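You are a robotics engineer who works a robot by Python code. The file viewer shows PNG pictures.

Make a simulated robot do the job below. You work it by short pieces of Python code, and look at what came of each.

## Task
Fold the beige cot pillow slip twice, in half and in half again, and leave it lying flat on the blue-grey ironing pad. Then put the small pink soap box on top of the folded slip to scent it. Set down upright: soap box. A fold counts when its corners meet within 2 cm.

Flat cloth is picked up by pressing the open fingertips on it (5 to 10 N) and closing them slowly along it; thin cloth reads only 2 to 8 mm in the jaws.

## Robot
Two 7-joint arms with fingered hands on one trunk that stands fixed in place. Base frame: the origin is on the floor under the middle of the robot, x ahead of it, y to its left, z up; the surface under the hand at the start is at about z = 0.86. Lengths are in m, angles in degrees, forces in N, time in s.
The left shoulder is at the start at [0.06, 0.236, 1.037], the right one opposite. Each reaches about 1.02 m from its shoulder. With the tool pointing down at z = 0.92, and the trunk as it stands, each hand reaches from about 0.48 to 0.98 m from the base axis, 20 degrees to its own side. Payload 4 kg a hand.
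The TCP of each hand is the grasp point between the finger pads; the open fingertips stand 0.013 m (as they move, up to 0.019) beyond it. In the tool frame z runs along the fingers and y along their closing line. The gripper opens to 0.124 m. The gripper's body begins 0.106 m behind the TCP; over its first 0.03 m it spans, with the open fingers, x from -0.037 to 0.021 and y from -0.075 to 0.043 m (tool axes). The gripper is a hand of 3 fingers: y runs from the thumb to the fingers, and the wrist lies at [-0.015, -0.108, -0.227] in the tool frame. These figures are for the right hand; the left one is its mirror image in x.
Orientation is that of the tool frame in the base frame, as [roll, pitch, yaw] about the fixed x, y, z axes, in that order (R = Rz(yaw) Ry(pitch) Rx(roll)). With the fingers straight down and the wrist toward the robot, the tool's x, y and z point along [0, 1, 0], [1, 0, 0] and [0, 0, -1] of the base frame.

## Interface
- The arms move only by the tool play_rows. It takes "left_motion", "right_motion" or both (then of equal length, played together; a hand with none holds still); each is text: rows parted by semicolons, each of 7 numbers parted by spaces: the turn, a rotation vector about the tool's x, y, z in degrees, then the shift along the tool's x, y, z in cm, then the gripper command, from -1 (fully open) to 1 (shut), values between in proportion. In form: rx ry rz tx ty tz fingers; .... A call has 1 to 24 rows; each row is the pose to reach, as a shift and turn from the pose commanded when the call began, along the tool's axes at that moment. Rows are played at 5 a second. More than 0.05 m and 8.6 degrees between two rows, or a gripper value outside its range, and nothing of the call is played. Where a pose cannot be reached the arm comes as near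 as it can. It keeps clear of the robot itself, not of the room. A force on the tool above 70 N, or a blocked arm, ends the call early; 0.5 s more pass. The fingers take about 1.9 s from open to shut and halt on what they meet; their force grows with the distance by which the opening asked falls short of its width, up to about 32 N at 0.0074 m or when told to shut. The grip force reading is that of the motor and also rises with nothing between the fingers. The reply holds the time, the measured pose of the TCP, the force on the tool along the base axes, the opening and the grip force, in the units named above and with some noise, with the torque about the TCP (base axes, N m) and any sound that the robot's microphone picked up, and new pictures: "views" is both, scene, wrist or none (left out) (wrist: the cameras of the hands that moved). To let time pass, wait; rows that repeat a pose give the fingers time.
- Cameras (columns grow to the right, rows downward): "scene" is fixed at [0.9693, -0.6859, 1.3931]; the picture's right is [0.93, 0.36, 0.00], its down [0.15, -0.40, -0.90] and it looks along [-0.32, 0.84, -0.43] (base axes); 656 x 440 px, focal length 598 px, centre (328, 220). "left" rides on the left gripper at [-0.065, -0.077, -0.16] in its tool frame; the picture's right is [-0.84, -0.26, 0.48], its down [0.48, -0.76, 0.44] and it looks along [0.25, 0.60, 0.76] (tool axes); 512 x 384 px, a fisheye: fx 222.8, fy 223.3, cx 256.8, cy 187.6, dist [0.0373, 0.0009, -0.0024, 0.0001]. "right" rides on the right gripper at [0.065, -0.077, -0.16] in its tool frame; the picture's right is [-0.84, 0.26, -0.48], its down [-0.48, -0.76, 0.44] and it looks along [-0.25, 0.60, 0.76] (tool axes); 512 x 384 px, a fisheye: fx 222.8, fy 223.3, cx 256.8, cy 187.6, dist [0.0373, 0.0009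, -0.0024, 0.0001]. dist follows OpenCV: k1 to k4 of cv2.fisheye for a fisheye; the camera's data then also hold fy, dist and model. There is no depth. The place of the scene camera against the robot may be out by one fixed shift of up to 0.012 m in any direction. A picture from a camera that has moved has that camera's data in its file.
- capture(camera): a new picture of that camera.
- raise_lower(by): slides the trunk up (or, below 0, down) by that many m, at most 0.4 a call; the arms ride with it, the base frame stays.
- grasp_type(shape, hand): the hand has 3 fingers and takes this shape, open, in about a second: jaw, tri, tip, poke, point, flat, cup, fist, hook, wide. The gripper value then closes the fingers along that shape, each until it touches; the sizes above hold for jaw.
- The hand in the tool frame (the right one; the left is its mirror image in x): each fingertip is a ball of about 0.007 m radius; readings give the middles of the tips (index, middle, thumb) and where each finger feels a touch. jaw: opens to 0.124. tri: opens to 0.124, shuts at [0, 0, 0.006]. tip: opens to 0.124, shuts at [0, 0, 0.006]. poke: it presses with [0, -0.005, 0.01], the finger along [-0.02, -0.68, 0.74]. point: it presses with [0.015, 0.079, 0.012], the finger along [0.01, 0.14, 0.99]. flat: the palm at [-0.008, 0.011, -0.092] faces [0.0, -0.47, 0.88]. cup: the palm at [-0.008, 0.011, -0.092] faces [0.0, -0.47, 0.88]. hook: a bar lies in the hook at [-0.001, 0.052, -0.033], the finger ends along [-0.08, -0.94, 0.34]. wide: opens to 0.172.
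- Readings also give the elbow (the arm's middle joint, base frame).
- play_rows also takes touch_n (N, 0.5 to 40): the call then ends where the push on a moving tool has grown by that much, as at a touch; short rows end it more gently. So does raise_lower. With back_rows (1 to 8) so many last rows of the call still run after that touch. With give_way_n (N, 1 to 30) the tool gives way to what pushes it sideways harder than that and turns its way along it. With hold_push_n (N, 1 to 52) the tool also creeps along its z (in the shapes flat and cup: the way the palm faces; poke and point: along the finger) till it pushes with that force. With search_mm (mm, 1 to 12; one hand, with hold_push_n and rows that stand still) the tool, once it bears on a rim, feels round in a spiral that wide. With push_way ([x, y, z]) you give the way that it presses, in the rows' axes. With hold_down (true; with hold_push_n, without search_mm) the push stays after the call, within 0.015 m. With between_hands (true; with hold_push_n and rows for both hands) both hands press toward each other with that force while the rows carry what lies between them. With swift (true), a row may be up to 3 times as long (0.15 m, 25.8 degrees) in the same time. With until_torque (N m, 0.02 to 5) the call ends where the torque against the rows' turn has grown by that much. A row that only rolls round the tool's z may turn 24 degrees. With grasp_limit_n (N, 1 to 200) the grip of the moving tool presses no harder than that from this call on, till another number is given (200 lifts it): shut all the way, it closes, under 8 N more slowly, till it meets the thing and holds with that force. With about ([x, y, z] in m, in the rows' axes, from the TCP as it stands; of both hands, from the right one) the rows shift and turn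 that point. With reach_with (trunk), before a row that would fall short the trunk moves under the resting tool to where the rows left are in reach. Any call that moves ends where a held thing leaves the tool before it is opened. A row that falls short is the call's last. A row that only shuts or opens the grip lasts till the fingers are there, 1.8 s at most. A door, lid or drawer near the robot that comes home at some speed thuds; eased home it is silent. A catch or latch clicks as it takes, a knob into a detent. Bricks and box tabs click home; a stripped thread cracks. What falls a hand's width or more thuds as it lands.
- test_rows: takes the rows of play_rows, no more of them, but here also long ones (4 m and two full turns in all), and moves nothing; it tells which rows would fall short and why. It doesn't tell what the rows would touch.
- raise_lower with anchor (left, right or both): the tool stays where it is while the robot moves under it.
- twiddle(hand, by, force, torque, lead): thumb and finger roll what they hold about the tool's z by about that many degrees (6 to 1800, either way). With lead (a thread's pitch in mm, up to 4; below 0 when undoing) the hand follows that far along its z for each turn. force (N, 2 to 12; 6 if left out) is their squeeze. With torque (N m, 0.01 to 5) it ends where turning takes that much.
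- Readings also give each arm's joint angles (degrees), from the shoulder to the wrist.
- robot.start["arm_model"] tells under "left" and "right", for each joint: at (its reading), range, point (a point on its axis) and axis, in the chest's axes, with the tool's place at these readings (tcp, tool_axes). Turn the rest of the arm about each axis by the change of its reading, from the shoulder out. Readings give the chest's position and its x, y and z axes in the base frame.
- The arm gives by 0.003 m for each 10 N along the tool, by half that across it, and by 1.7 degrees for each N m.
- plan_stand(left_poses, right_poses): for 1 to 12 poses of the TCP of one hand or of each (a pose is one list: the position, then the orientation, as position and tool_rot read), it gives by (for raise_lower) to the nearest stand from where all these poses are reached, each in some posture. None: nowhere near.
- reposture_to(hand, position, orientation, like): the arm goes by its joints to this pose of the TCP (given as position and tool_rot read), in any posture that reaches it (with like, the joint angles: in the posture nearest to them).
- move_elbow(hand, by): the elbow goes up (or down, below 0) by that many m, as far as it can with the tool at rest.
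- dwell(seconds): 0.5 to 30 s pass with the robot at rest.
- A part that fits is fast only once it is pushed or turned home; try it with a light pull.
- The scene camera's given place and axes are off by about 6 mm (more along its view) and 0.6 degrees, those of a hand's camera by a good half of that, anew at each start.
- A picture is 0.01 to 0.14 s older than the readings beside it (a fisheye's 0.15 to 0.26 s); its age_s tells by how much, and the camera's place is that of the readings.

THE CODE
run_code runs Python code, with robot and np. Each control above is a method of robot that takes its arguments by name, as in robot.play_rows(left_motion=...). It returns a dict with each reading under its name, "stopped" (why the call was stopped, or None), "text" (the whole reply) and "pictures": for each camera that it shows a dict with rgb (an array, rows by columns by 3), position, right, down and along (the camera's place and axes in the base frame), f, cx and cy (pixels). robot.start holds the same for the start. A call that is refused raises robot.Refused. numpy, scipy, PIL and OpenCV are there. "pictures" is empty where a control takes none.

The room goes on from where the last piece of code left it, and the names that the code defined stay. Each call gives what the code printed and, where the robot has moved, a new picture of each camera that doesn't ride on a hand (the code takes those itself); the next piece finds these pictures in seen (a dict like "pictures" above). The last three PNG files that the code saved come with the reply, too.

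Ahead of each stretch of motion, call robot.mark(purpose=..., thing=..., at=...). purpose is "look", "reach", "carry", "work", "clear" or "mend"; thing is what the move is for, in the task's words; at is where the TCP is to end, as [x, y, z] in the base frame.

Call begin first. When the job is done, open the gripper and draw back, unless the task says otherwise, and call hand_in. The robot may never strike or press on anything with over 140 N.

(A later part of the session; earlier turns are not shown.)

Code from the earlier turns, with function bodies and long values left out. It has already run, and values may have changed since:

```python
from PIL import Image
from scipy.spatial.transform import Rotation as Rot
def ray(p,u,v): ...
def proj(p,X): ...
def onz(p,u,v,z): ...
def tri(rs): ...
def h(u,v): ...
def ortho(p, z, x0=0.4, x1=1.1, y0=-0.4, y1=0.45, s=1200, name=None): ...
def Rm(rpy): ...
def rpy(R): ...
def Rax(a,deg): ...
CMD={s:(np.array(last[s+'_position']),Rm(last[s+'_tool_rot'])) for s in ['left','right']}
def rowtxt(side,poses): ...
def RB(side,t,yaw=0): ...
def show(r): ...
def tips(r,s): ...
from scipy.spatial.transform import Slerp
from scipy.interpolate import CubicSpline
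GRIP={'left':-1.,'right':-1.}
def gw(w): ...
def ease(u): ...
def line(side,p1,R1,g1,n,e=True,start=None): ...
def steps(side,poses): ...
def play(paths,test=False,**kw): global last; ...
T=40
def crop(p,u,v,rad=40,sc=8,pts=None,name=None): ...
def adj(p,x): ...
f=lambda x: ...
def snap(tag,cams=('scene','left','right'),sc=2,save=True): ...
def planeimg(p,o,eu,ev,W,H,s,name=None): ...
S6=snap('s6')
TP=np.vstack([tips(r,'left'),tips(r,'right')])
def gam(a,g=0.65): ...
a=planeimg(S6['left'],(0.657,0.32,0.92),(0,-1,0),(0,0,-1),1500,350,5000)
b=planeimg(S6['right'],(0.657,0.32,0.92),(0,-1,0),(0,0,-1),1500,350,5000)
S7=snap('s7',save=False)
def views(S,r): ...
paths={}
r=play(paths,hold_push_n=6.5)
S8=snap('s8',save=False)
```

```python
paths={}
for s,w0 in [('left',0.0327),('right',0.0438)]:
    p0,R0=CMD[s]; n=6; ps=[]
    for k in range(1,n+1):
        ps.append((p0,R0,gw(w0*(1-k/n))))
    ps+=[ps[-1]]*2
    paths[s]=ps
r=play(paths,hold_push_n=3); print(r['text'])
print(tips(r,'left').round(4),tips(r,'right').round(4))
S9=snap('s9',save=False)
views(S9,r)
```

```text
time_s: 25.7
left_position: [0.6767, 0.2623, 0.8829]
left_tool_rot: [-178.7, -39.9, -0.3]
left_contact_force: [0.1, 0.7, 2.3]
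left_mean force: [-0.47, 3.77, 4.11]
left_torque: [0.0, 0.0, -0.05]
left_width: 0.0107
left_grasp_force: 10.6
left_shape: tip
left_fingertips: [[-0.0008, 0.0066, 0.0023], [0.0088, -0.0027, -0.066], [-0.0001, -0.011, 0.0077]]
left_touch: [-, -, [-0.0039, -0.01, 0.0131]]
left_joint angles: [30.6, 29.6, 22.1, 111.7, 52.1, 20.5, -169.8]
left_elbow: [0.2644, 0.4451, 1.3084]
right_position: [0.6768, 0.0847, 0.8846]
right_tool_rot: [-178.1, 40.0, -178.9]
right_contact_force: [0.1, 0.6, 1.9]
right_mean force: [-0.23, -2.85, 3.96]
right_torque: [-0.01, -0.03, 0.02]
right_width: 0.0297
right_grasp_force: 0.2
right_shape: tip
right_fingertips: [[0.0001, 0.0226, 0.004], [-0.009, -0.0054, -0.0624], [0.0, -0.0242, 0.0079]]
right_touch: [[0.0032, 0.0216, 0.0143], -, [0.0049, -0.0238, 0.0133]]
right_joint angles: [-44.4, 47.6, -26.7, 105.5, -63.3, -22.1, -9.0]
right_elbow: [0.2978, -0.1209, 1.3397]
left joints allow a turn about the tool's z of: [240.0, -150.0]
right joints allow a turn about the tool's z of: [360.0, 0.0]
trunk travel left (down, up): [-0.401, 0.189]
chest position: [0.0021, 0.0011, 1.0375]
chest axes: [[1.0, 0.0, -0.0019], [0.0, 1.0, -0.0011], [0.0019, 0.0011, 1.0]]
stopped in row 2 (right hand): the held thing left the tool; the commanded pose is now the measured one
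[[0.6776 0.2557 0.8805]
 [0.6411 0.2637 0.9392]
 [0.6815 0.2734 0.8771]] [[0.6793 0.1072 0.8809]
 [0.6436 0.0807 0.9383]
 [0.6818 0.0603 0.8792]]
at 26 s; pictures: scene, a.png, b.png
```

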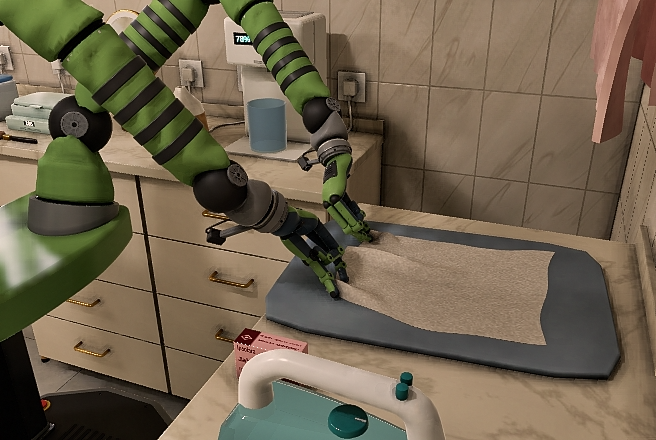

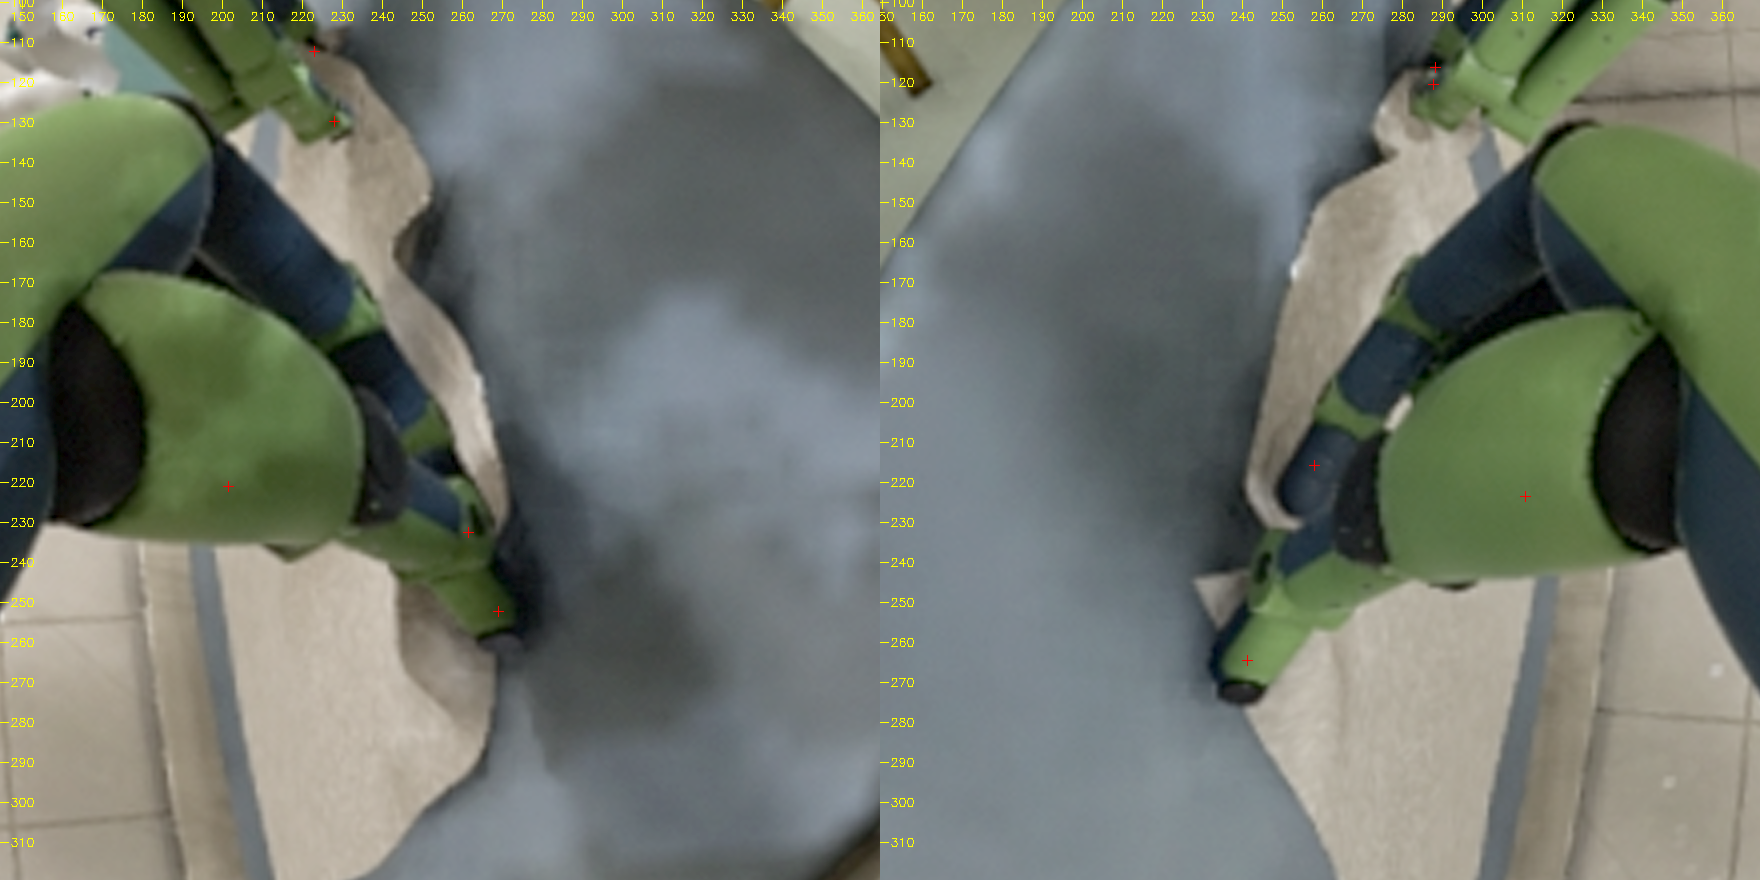

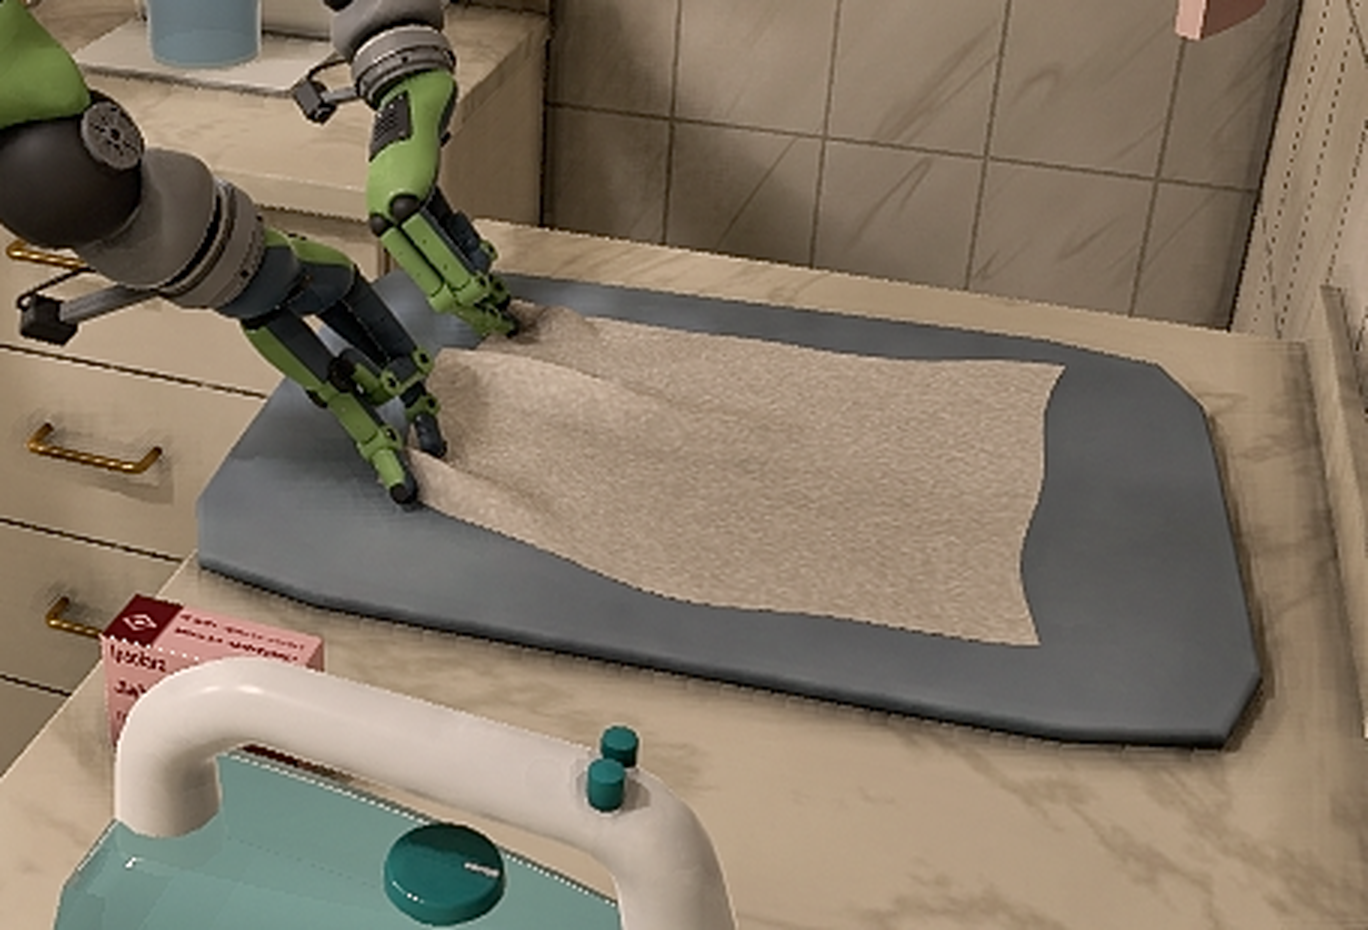

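```python
paths={}
for s in ['left','right']:
    p0,R0=CMD[s]
    paths[s]=[(p0,R0,1.0)]*4
r=play(paths); print(r['text'])
print(tips(r,'left').round(4),tips(r,'right').round(4))
S10=snap('s10',save=False)
views(S10,r)
```

```text
time_s: 27.1
left_position: [0.6769, 0.2608, 0.8829]
left_tool_rot: [-178.9, -39.9, -0.2]
left_contact_force: [0.2, 0.4, 0.8]
left_mean force: [-0.04, 0.92, 0.98]
left_torque: [0.02, -0.02, 0.0]
left_width: 0.0052
left_grasp_force: 8.2
left_shape: tip
left_fingertips: [[0.0007, 0.0075, 0.0034], [0.0094, -0.0017, -0.0686], [-0.0006, -0.0101, 0.0079]]
left_touch: [-, -, [-0.004, -0.0109, 0.0136]]
left_joint angles: [30.6, 29.7, 22.1, 111.7, 52.1, 20.5, -169.8]
left_elbow: [0.2644, 0.4451, 1.3084]
right_position: [0.6771, 0.0851, 0.8843]
right_tool_rot: [-178.0, 40.1, -178.9]
right_contact_force: [0.0, 0.7, 2.9]
right_mean force: [-0.14, 0.14, 2.59]
right_torque: [-0.08, 0.01, 0.03]
right_width: 0.0117
right_grasp_force: 0.3
right_shape: tip
right_fingertips: [[-0.0003, 0.0046, 0.0048], [-0.0083, -0.0066, -0.0615], [0.0015, -0.0236, 0.008]]
right_touch: [[0.003, 0.0032, 0.0137], -, [0.0056, -0.0223, 0.0129]]
right_joint angles: [-44.5, 47.7, -26.7, 105.4, -63.2, -22.1, -9.1]
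right_elbow: [0.2989, -0.1207, 1.3378]
left joints allow a turn about the tool's z of: [240.0, -150.0]
right joints allow a turn about the tool's z of: [360.0, 0.0]
trunk travel left (down, up): [-0.401, 0.189]
chest position: [0.0022, 0.0011, 1.0375]
chest axes: [[1.0, 0.0, -0.002], [0.0, 1.0, -0.0012], [0.002, 0.0012, 1.0]]
[[0.6797 0.2534 0.8806]
 [0.6401 0.2613 0.9416]
 [0.6814 0.271  0.8766]] [[0.6804 0.0896 0.8807]
 [0.6438 0.08   0.9368]
 [0.681  0.0613 0.8778]]
at 28 s; pictures: scene, a.png, b.png
```

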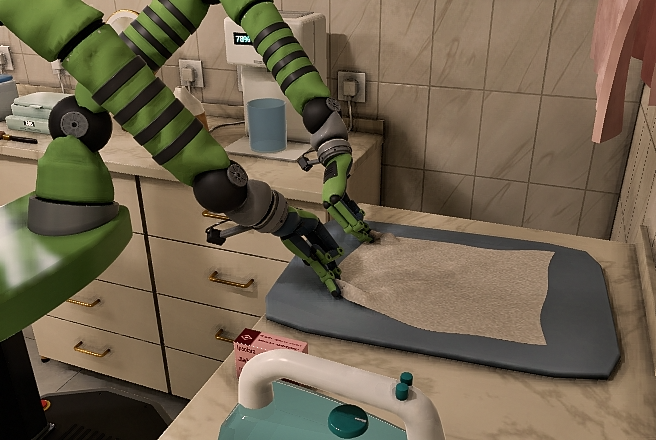

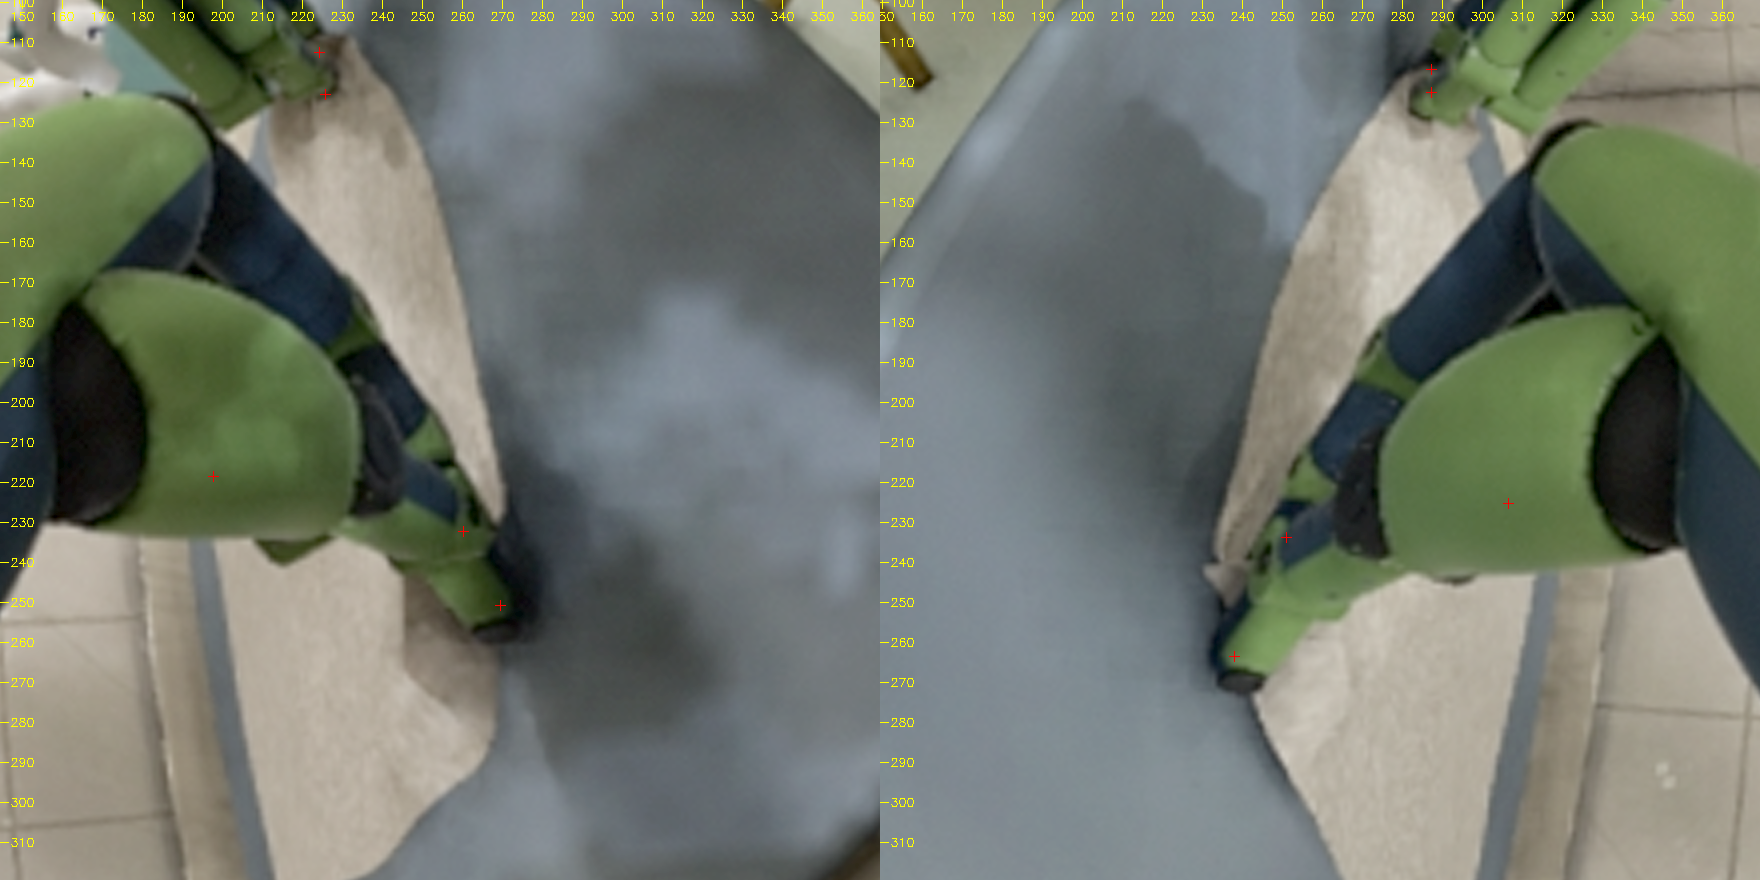

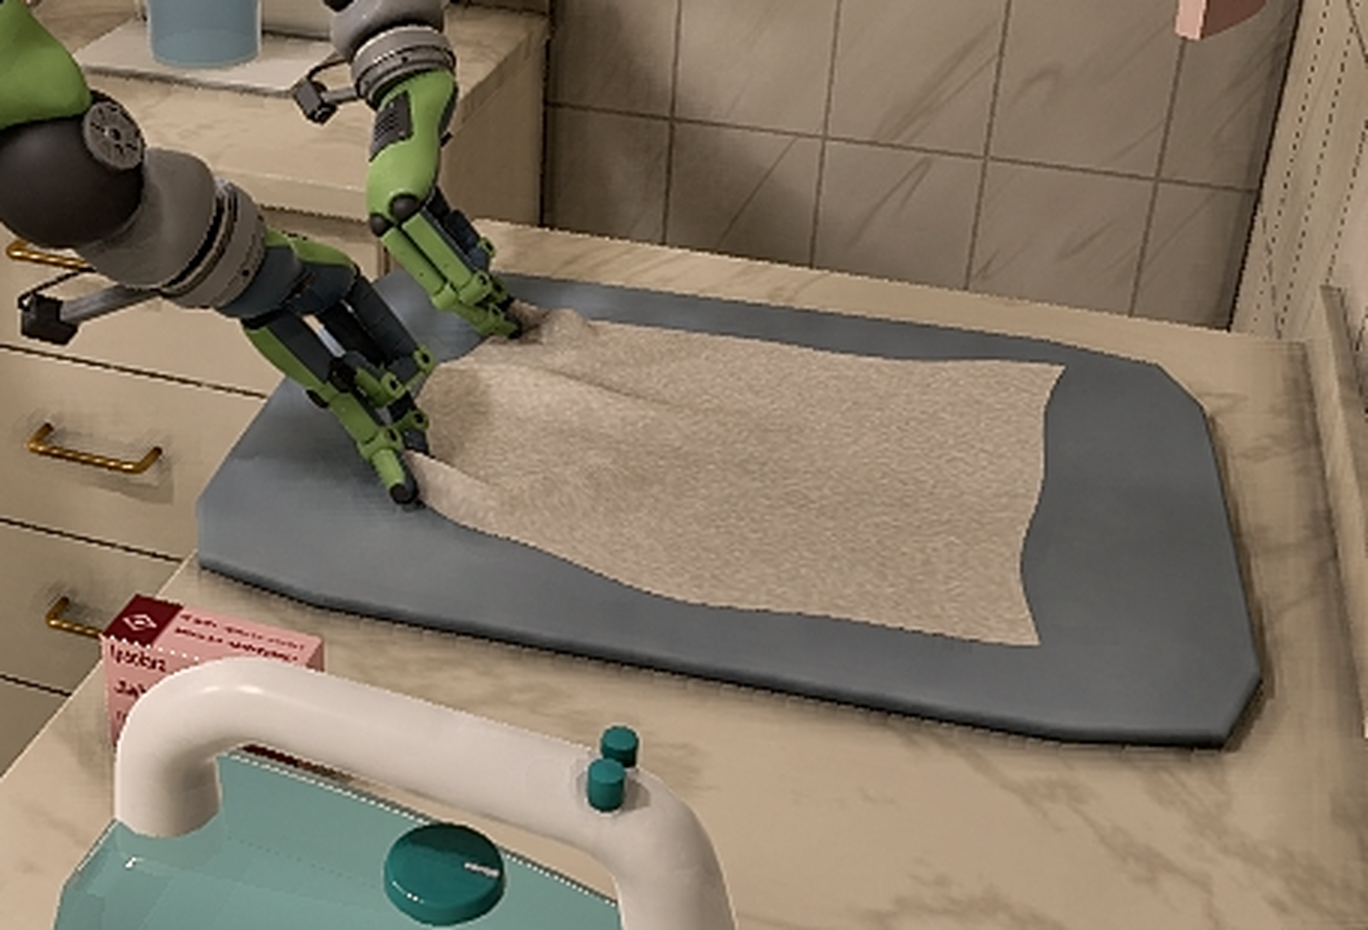

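```python
p0,R0=CMD['right']
paths={'right':[(p0+np.array([0,0.002,0.001]),R0,1.0)]+[(p0+np.array([0,0.004,0.002]),R0,1.0)]*4}
r=play(paths); print(r['text'])
print(tips(r,'left').round(4),tips(r,'right').round(4))
S11=snap('s11',save=False)
views(S11,r)
```

```text
time_s: 29.8
left_position: [0.6769, 0.2609, 0.8829]
left_tool_rot: [-178.7, -39.9, -0.3]
left_contact_force: [-0.4, 1.5, 0.9]
left_mean force: [0.43, 0.85, 1.44]
left_torque: [-0.01, 0.0, 0.05]
left_width: 0.004
left_grasp_force: 15.1
left_shape: tip
left_fingertips: [[-0.0001, 0.0065, 0.0044], [0.0081, -0.0015, -0.0684], [-0.0005, -0.0092, 0.0084]]
left_touch: [-, -, [-0.0038, -0.0084, 0.0123]]
left_joint angles: [30.6, 29.7, 22.2, 111.7, 52.1, 20.5, -169.8]
left_elbow: [0.2644, 0.4451, 1.3084]
right_position: [0.6785, 0.0883, 0.8852]
right_tool_rot: [-178.2, 40.1, -178.9]
right_contact_force: [0.3, 0.4, -0.5]
right_mean force: [0.14, -0.25, 0.26]
right_torque: [-0.03, -0.01, -0.01]
right_width: 0.0057
right_grasp_force: 6.7
right_shape: tip
right_fingertips: [[0.0016, -0.0018, 0.0045], [-0.0082, -0.004, -0.0696], [0.0014, -0.0192, 0.0077]]
right_joint angles: [-44.5, 47.7, -26.4, 105.0, -63.5, -21.6, -8.6]
right_elbow: [0.2989, -0.1207, 1.3378]
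right joints allow a turn about the tool's z of: [360.0, 0.0]
trunk travel left (down, up): [-0.401, 0.189]
chest position: [0.0023, 0.0011, 1.0375]
chest axes: [[1.0, 0.0, -0.0021], [0.0, 1.0, -0.0011], [0.0021, 0.0011, 1.0]]
[[0.6797 0.2545 0.8793]
 [0.6392 0.261  0.9406]
 [0.6818 0.2703 0.8763]] [[0.6802 0.0864 0.8808]
 [0.6399 0.0857 0.9438]
 [0.6824 0.0689 0.8789]]
at 30 s; pictures: scene, a.png, b.png
```

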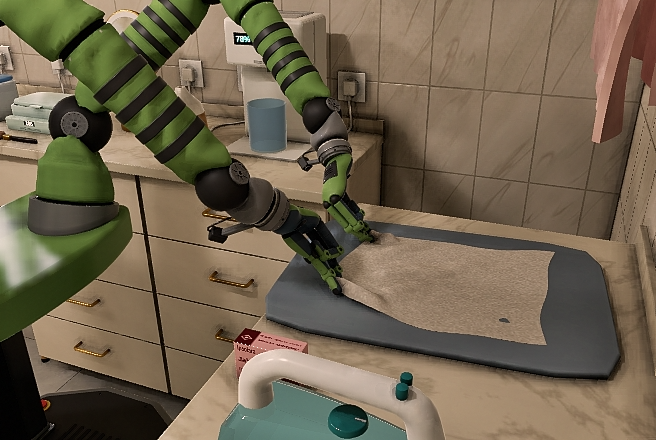

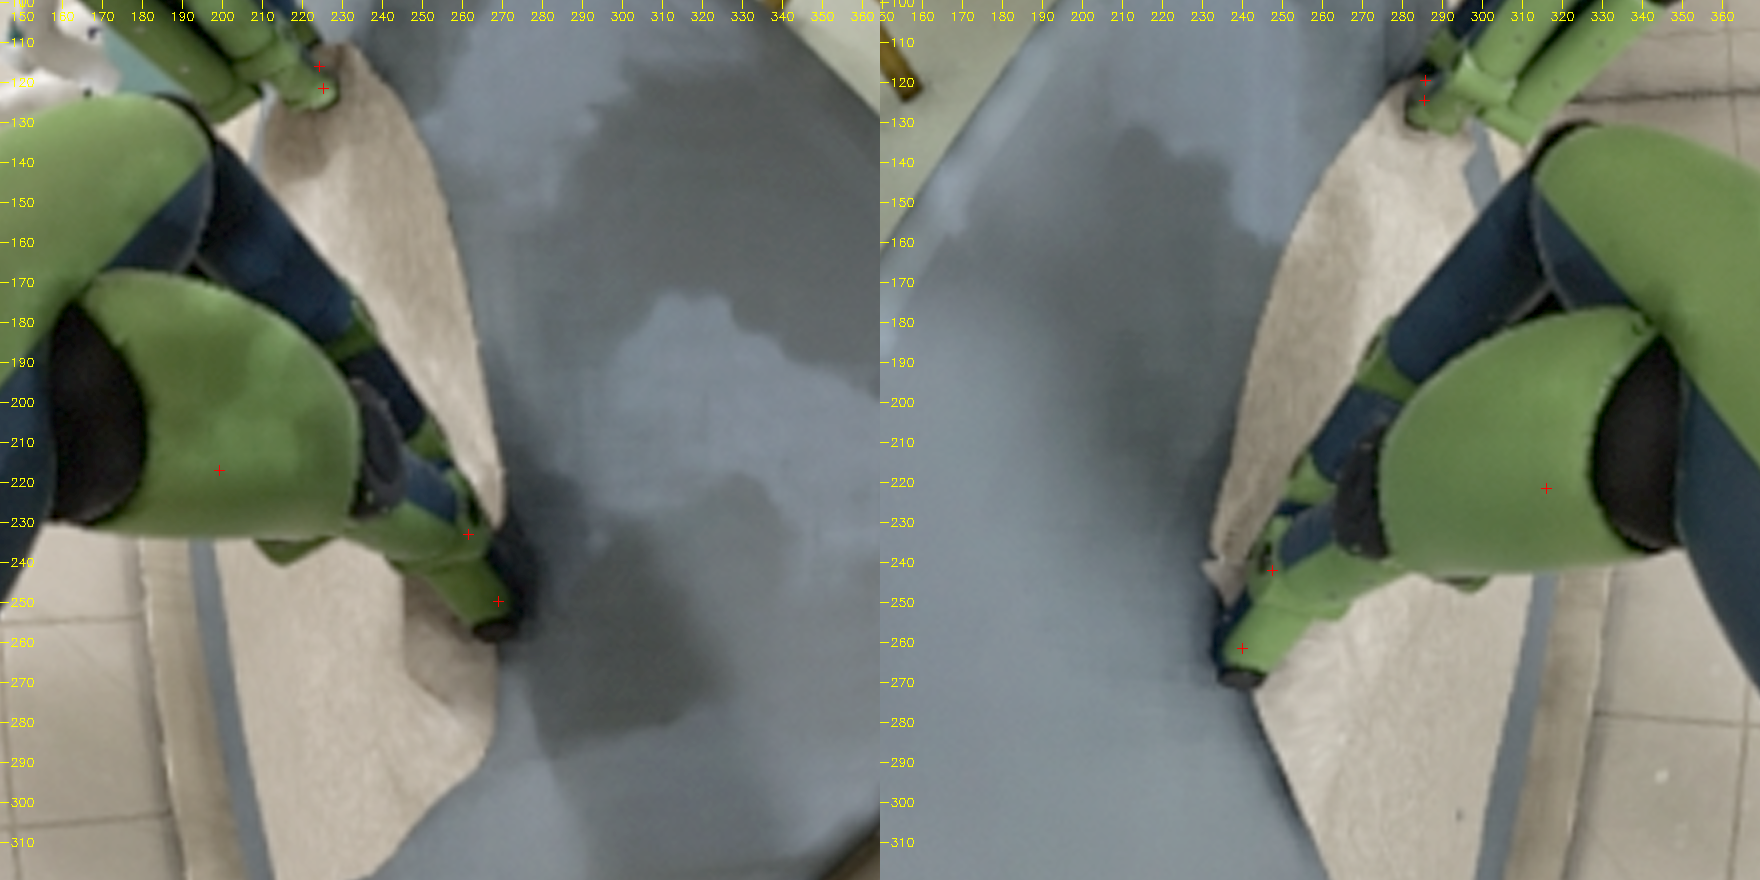

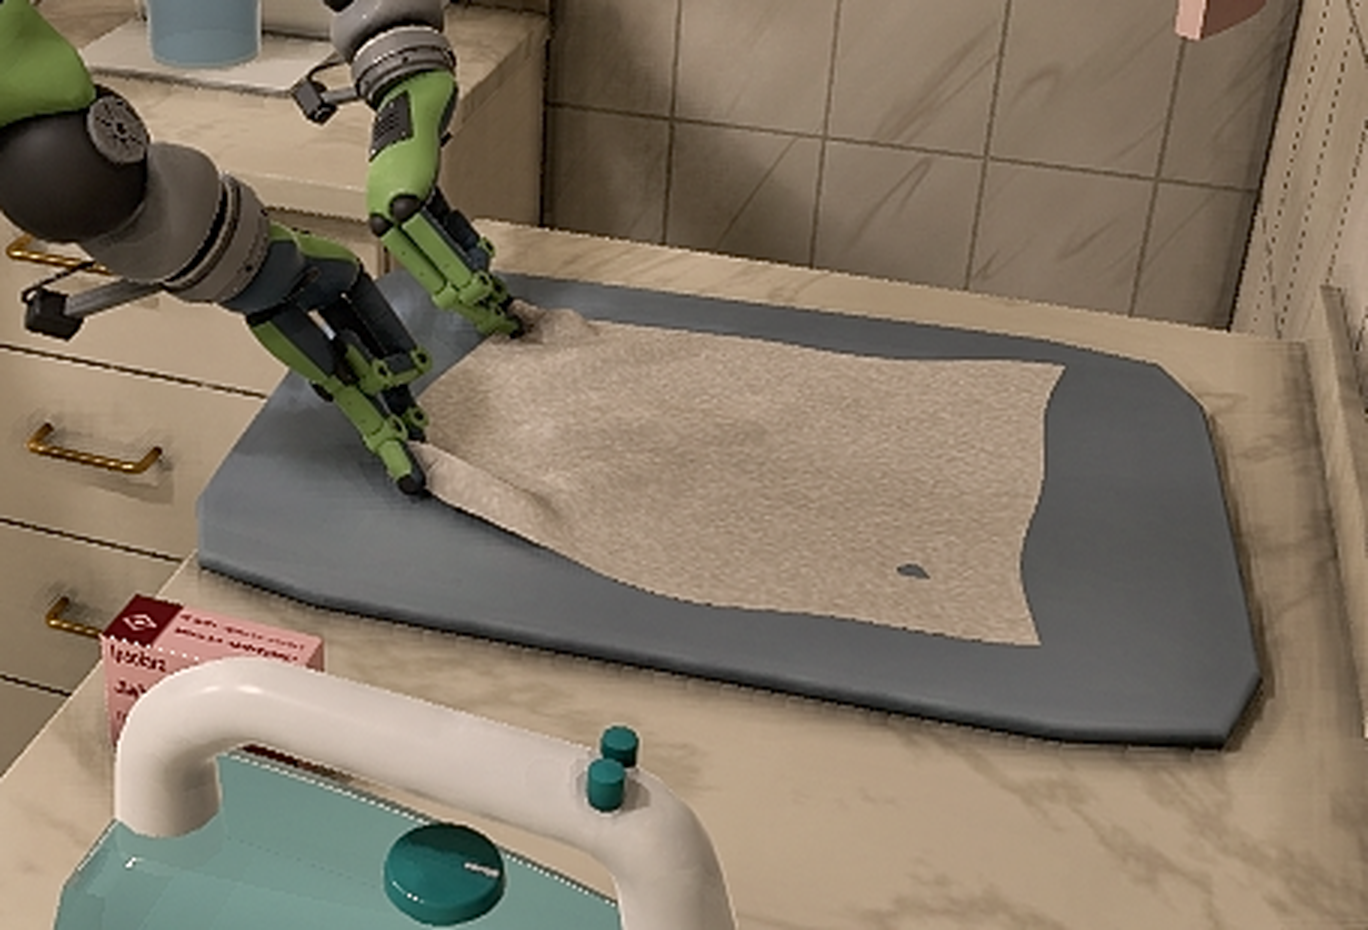

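```python
robot.mark(purpose='work',thing='beige cot pillow slip: lift the near edge and draw it in for the first fold',at=[0.58,0.089,1.03])
def spline(side,pts,R1,g1,n,e=True):
    p0,R0=CMD[side]; g0=GRIP[side]
    W=np.vstack([p0,pts]); d=np.r_[0,np.cumsum(np.linalg.norm(np.diff(W,axis=0),axis=1))]; d/=d[-1]
    cs=CubicSpline(d,W,bc_type='natural'); u=np.arange(1,n+1)/n; s=ease(u) if e else u
    sl=Slerp([0,1],Rot.from_matrix([R0,R1]))
    return [(cs(k),sl(min(k,1)).as_matrix(),g0+(g1-g0)*k) for k in s]
paths={}
for s,y in [('left',0.2605),('right',0.089)]:
    paths[s]=spline(s,[(0.668,y,0.925),(0.632,y,0.985),(0.58,y,1.03)],RB(s,22),1.0,16)
t=play(paths,test=True)
if t['text'].startswith('every row'):
    r=play(paths); print(r['text'])
    print(tips(r,'left').round(4),tips(r,'right').round(4))
    S12=snap('s12')
```

```text
{'left': (np.float64(0.0153), np.float64(1.49)), 'right': (np.float64(0.015), np.float64(1.51))}
every row is in reach
left fingertips at the last pose, as now bent (base frame): [[0.581, 0.253, 1.027], [0.562, 0.261, 1.096], [0.583, 0.268, 1.023]]
right fingertips at the last pose, as now bent (base frame): [[0.582, 0.088, 1.025], [0.562, 0.085, 1.096], [0.583, 0.07, 1.021]]
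time_s: 33.6
left_position: [0.5791, 0.2591, 1.0295]
left_tool_rot: [-179.9, -22.0, 0.0]
left_contact_force: [-0.1, 0.4, 0.6]
left_torque: [-0.02, -0.01, 0.02]
left_width: 0.0031
left_grasp_force: 7.1
left_shape: tip
left_fingertips: [[-0.0001, 0.0065, 0.0044], [0.0084, -0.0021, -0.0682], [0.0002, -0.0103, 0.0071]]
left_joint angles: [13.6, 9.6, 8.0, 109.1, 25.4, 47.8, -121.6]
left_elbow: [0.1626, 0.3829, 1.3939]
right_position: [0.5805, 0.0888, 1.0302]
right_tool_rot: [-179.9, 22.1, 180.0]
right_contact_force: [0.3, -0.4, -0.2]
right_torque: [-0.02, 0.0, -0.02]
right_width: 0.0046
right_grasp_force: 6.5
right_shape: tip
right_fingertips: [[0.001, 0.0007, 0.0052], [-0.0082, -0.004, -0.0696], [0.0012, -0.0181, 0.0079]]
right_joint angles: [-63.2, 33.9, -42.3, 103.3, -125.6, -35.7, 68.6]
right_elbow: [0.1941, -0.1526, 1.4033]
left joints allow a turn about the tool's z of: [140.0, -50.0]
right joints allow a turn about the tool's z of: [30.0, -210.0]
trunk travel left (down, up): [-0.401, 0.189]
chest position: [0.0018, 0.0009, 1.0371]
chest axes: [[1.0, 0.0, -0.0017], [0.0, 1.0, -0.0009], [0.0017, 0.0009, 1.0]]
[[0.5807 0.2526 1.0254]
 [0.5613 0.2611 1.0959]
 [0.5819 0.2694 1.023 ]] [[0.5815 0.0895 1.025 ]
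 [0.5619 0.0849 1.0978]
 [0.5823 0.0707 1.0225]]
at 35 s; pictures: scene, s12_scene.png, s12_left.png, s12_right.png
```

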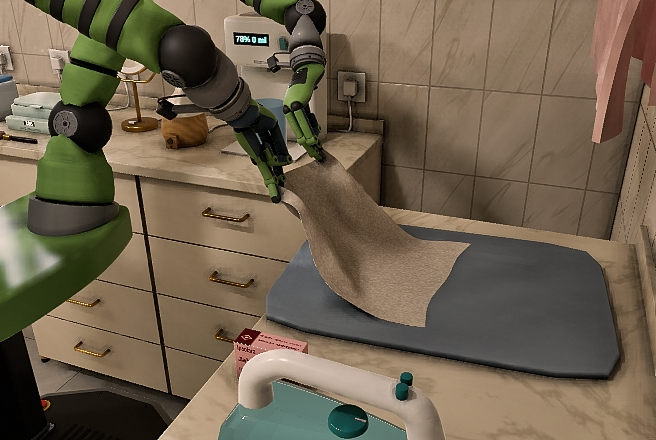

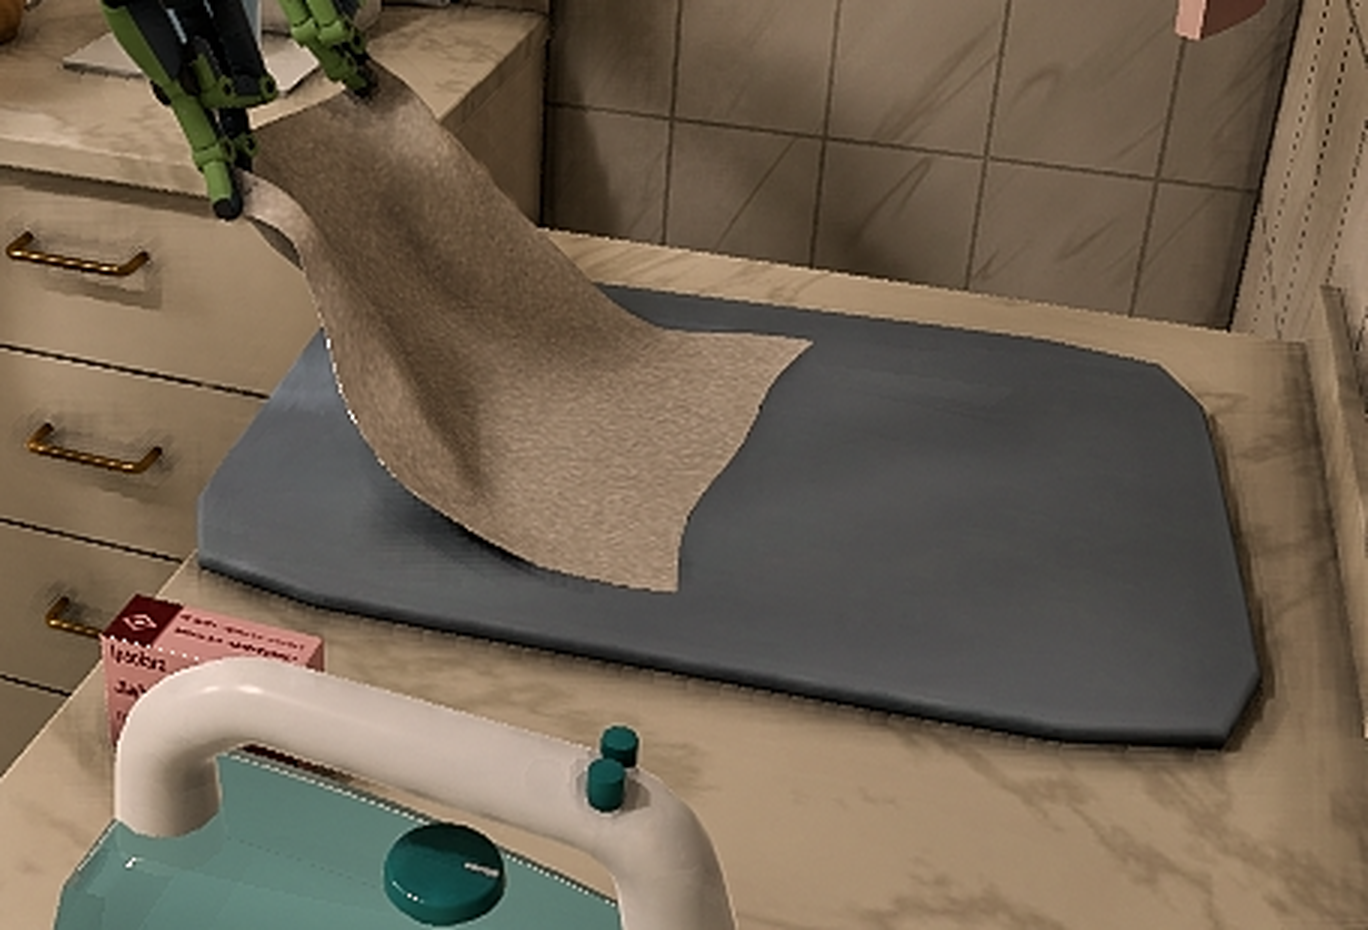

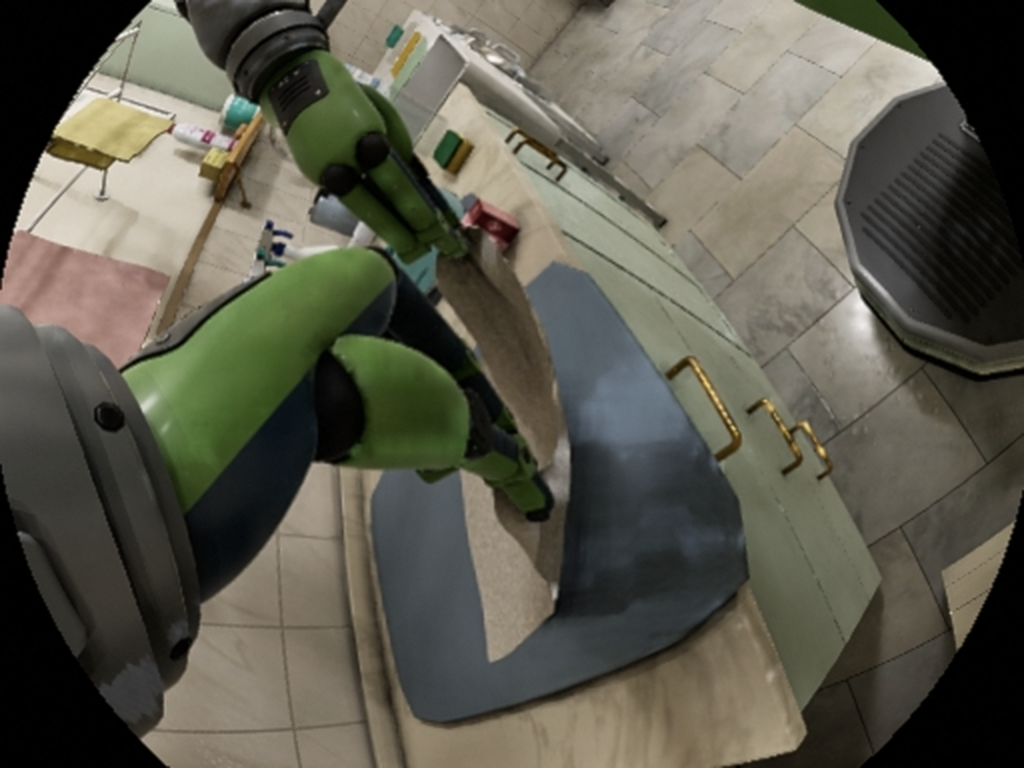

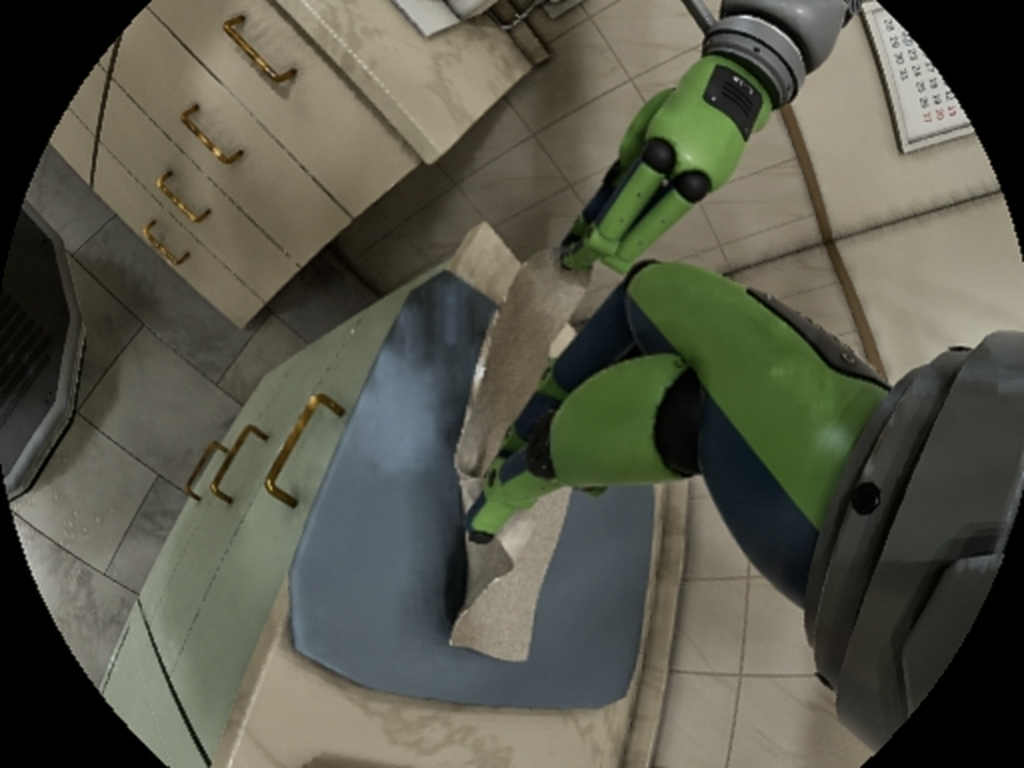

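```python
ortho(S12['scene'],0.872,0.55,1.1,-0.2,0.42,1600,'a.png');
def s3(u,v): return (200+(u+.5)/3-.5,130+(v+.5)/3-.5)
print('farR',onz(S12['scene'],*s3(678,591),0.872).round(4),onz(S12['right'],*h(527,660),0.872).round(4))
print('farL',onz(S12['scene'],*s3(812,342),0.872).round(4),onz(S12['left'],*h(488,662),0.872).round(4))
TP=np.vstack([tips(r,'left'),tips(r,'right')])
Image.fromarray(gam(crop(S12['scene'],310,190,55,9,TP))).save('b.png')
a=gam(crop(S12['left'],255,210,110,4,TP));b=gam(crop(S12['right'],260,210,110,4,TP))
Image.fromarray(np.hstack([a,b])).save('c.png')
```

```text
farR [0.8329 0.0328 0.872 ] [0.8328 0.0333 0.872 ]
farL [0.8512 0.3139 0.872 ] [0.8562 0.3139 0.872 ]
at 35 s; pictures: a.png, b.png, c.png
```

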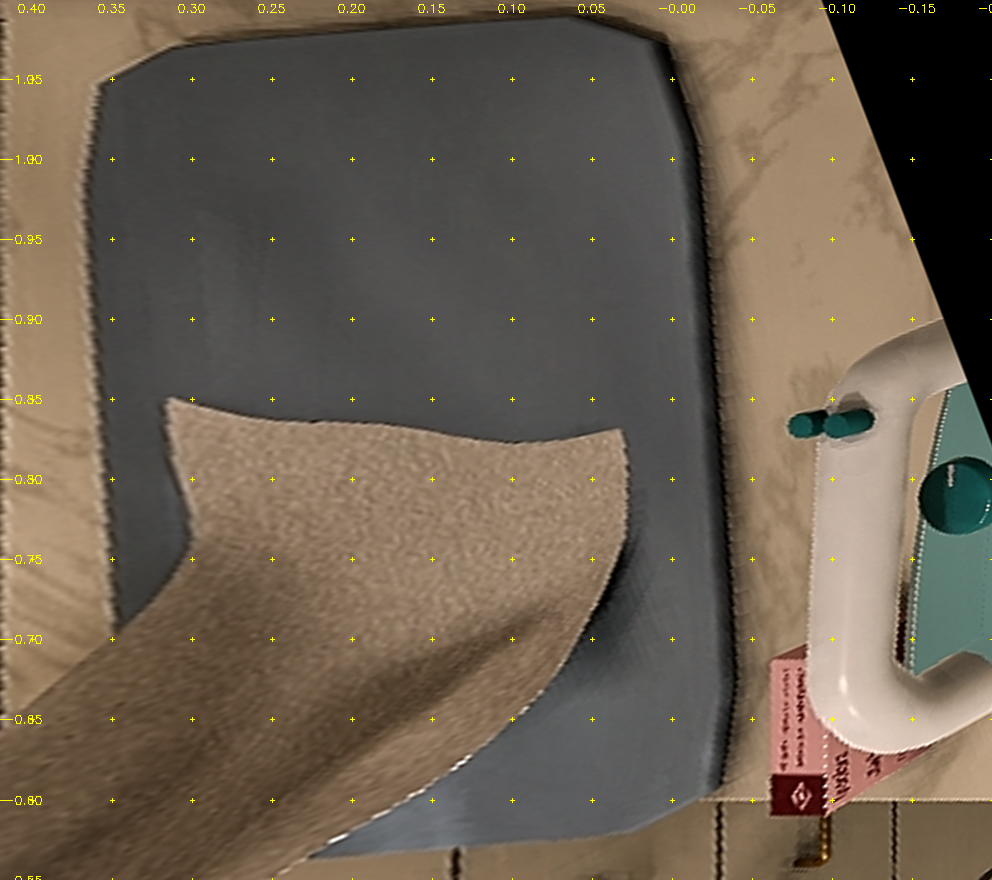

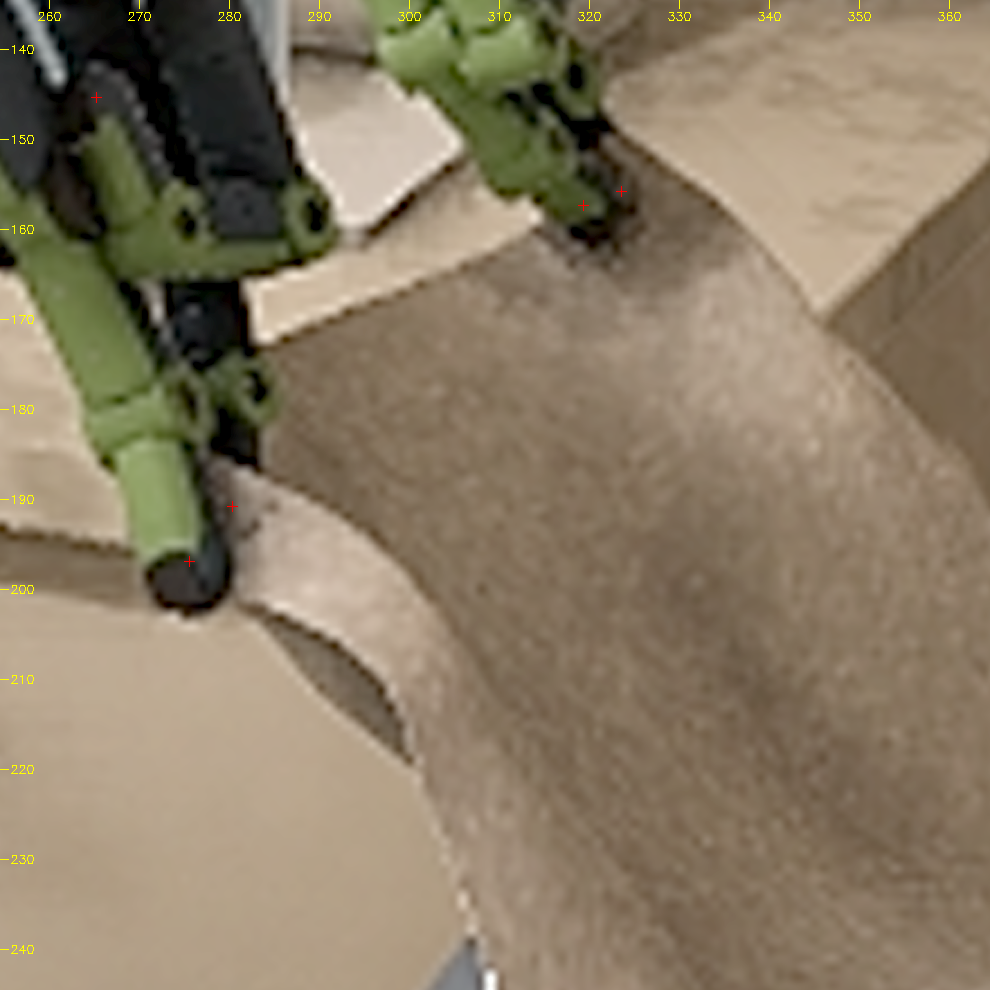

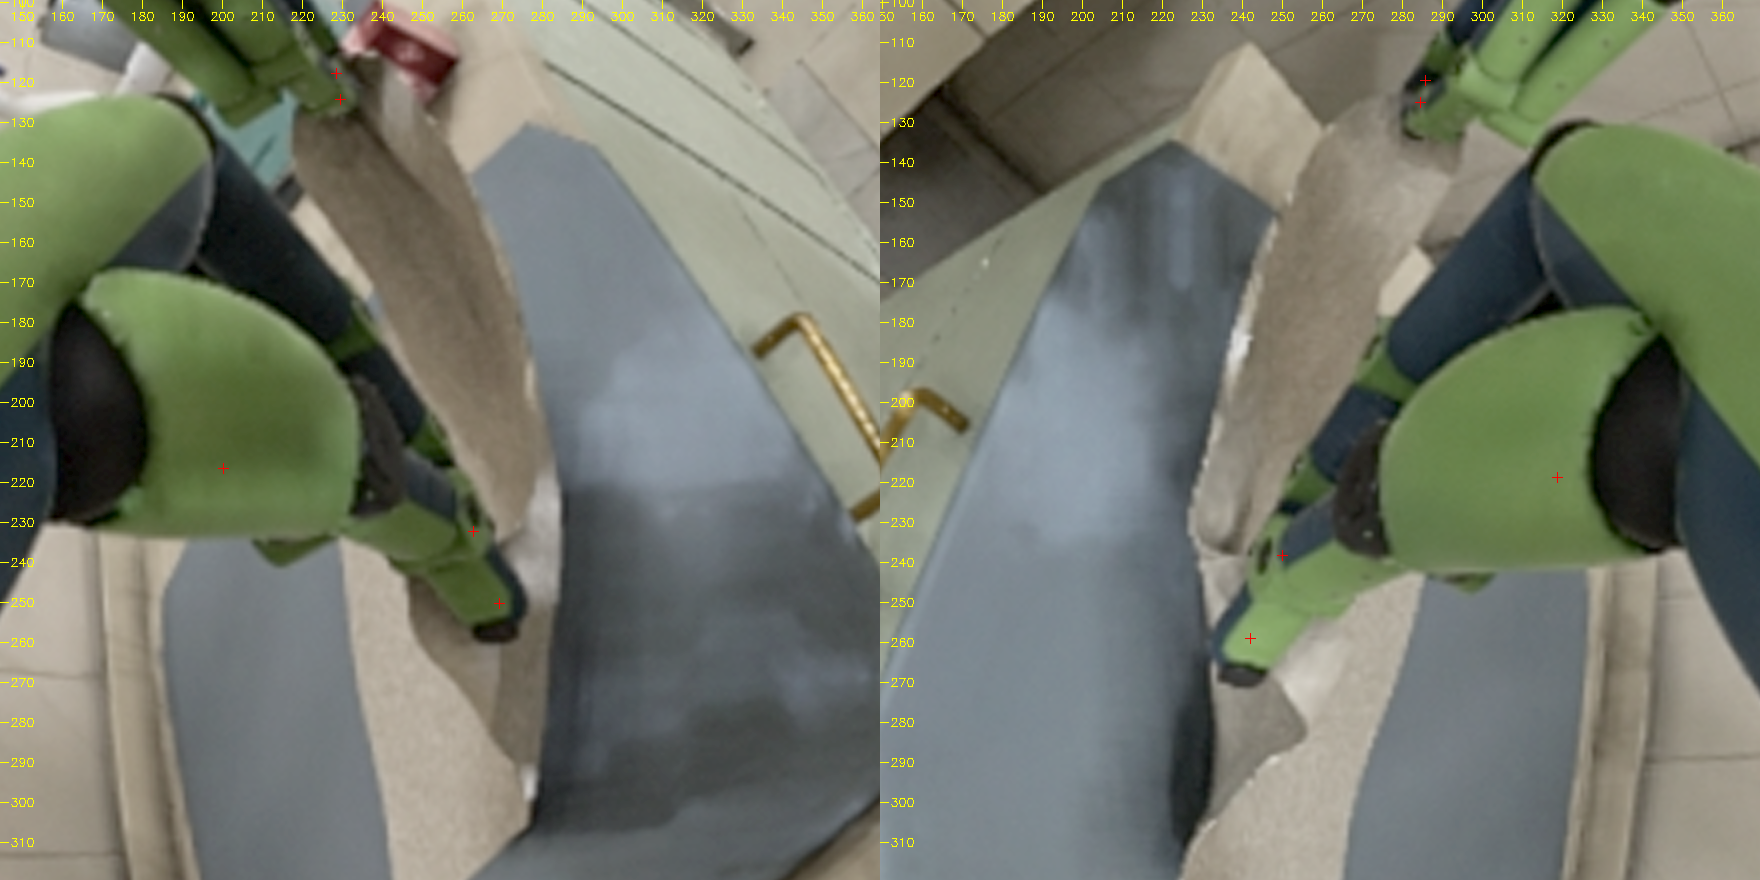

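```python
S13=snap('s13',('scene',),save=False)
a=planeimg(S12['scene'],(0.54,0.07,1.06),(1,0,0),(0,0,-1),900,600,3000)
b=planeimg(S13['scene'],(0.54,0.07,1.06),(1,0,0),(0,0,-1),900,600,3000)
Image.fromarray(np.hstack([a,b])).save('a.png')
for s,y in [('left',0.262),('right',0.09)]:
    for xe in [0.70,0.74,0.77,0.79,0.81,0.83]:
        best=None
        for te in range(-35,25,5):
            t=robot.test_rows(**{s+'_motion':rowtxt(s,[((0.66,y,1.02),RB(s,min(5,te+15)),1),((xe,y,0.91),RB(s,te),1)])})
            if t['text'].startswith('every row'): best=te;break
        print(s,xe,best)
```

```text
left 0.7 -25
left 0.74 -15
left 0.77 -5
left 0.79 0
left 0.81 5
left 0.83 10
right 0.7 -20
right 0.74 -10
right 0.77 0
right 0.79 5
right 0.81 10
right 0.83 15
at 35 s; pictures: scene, a.png
```

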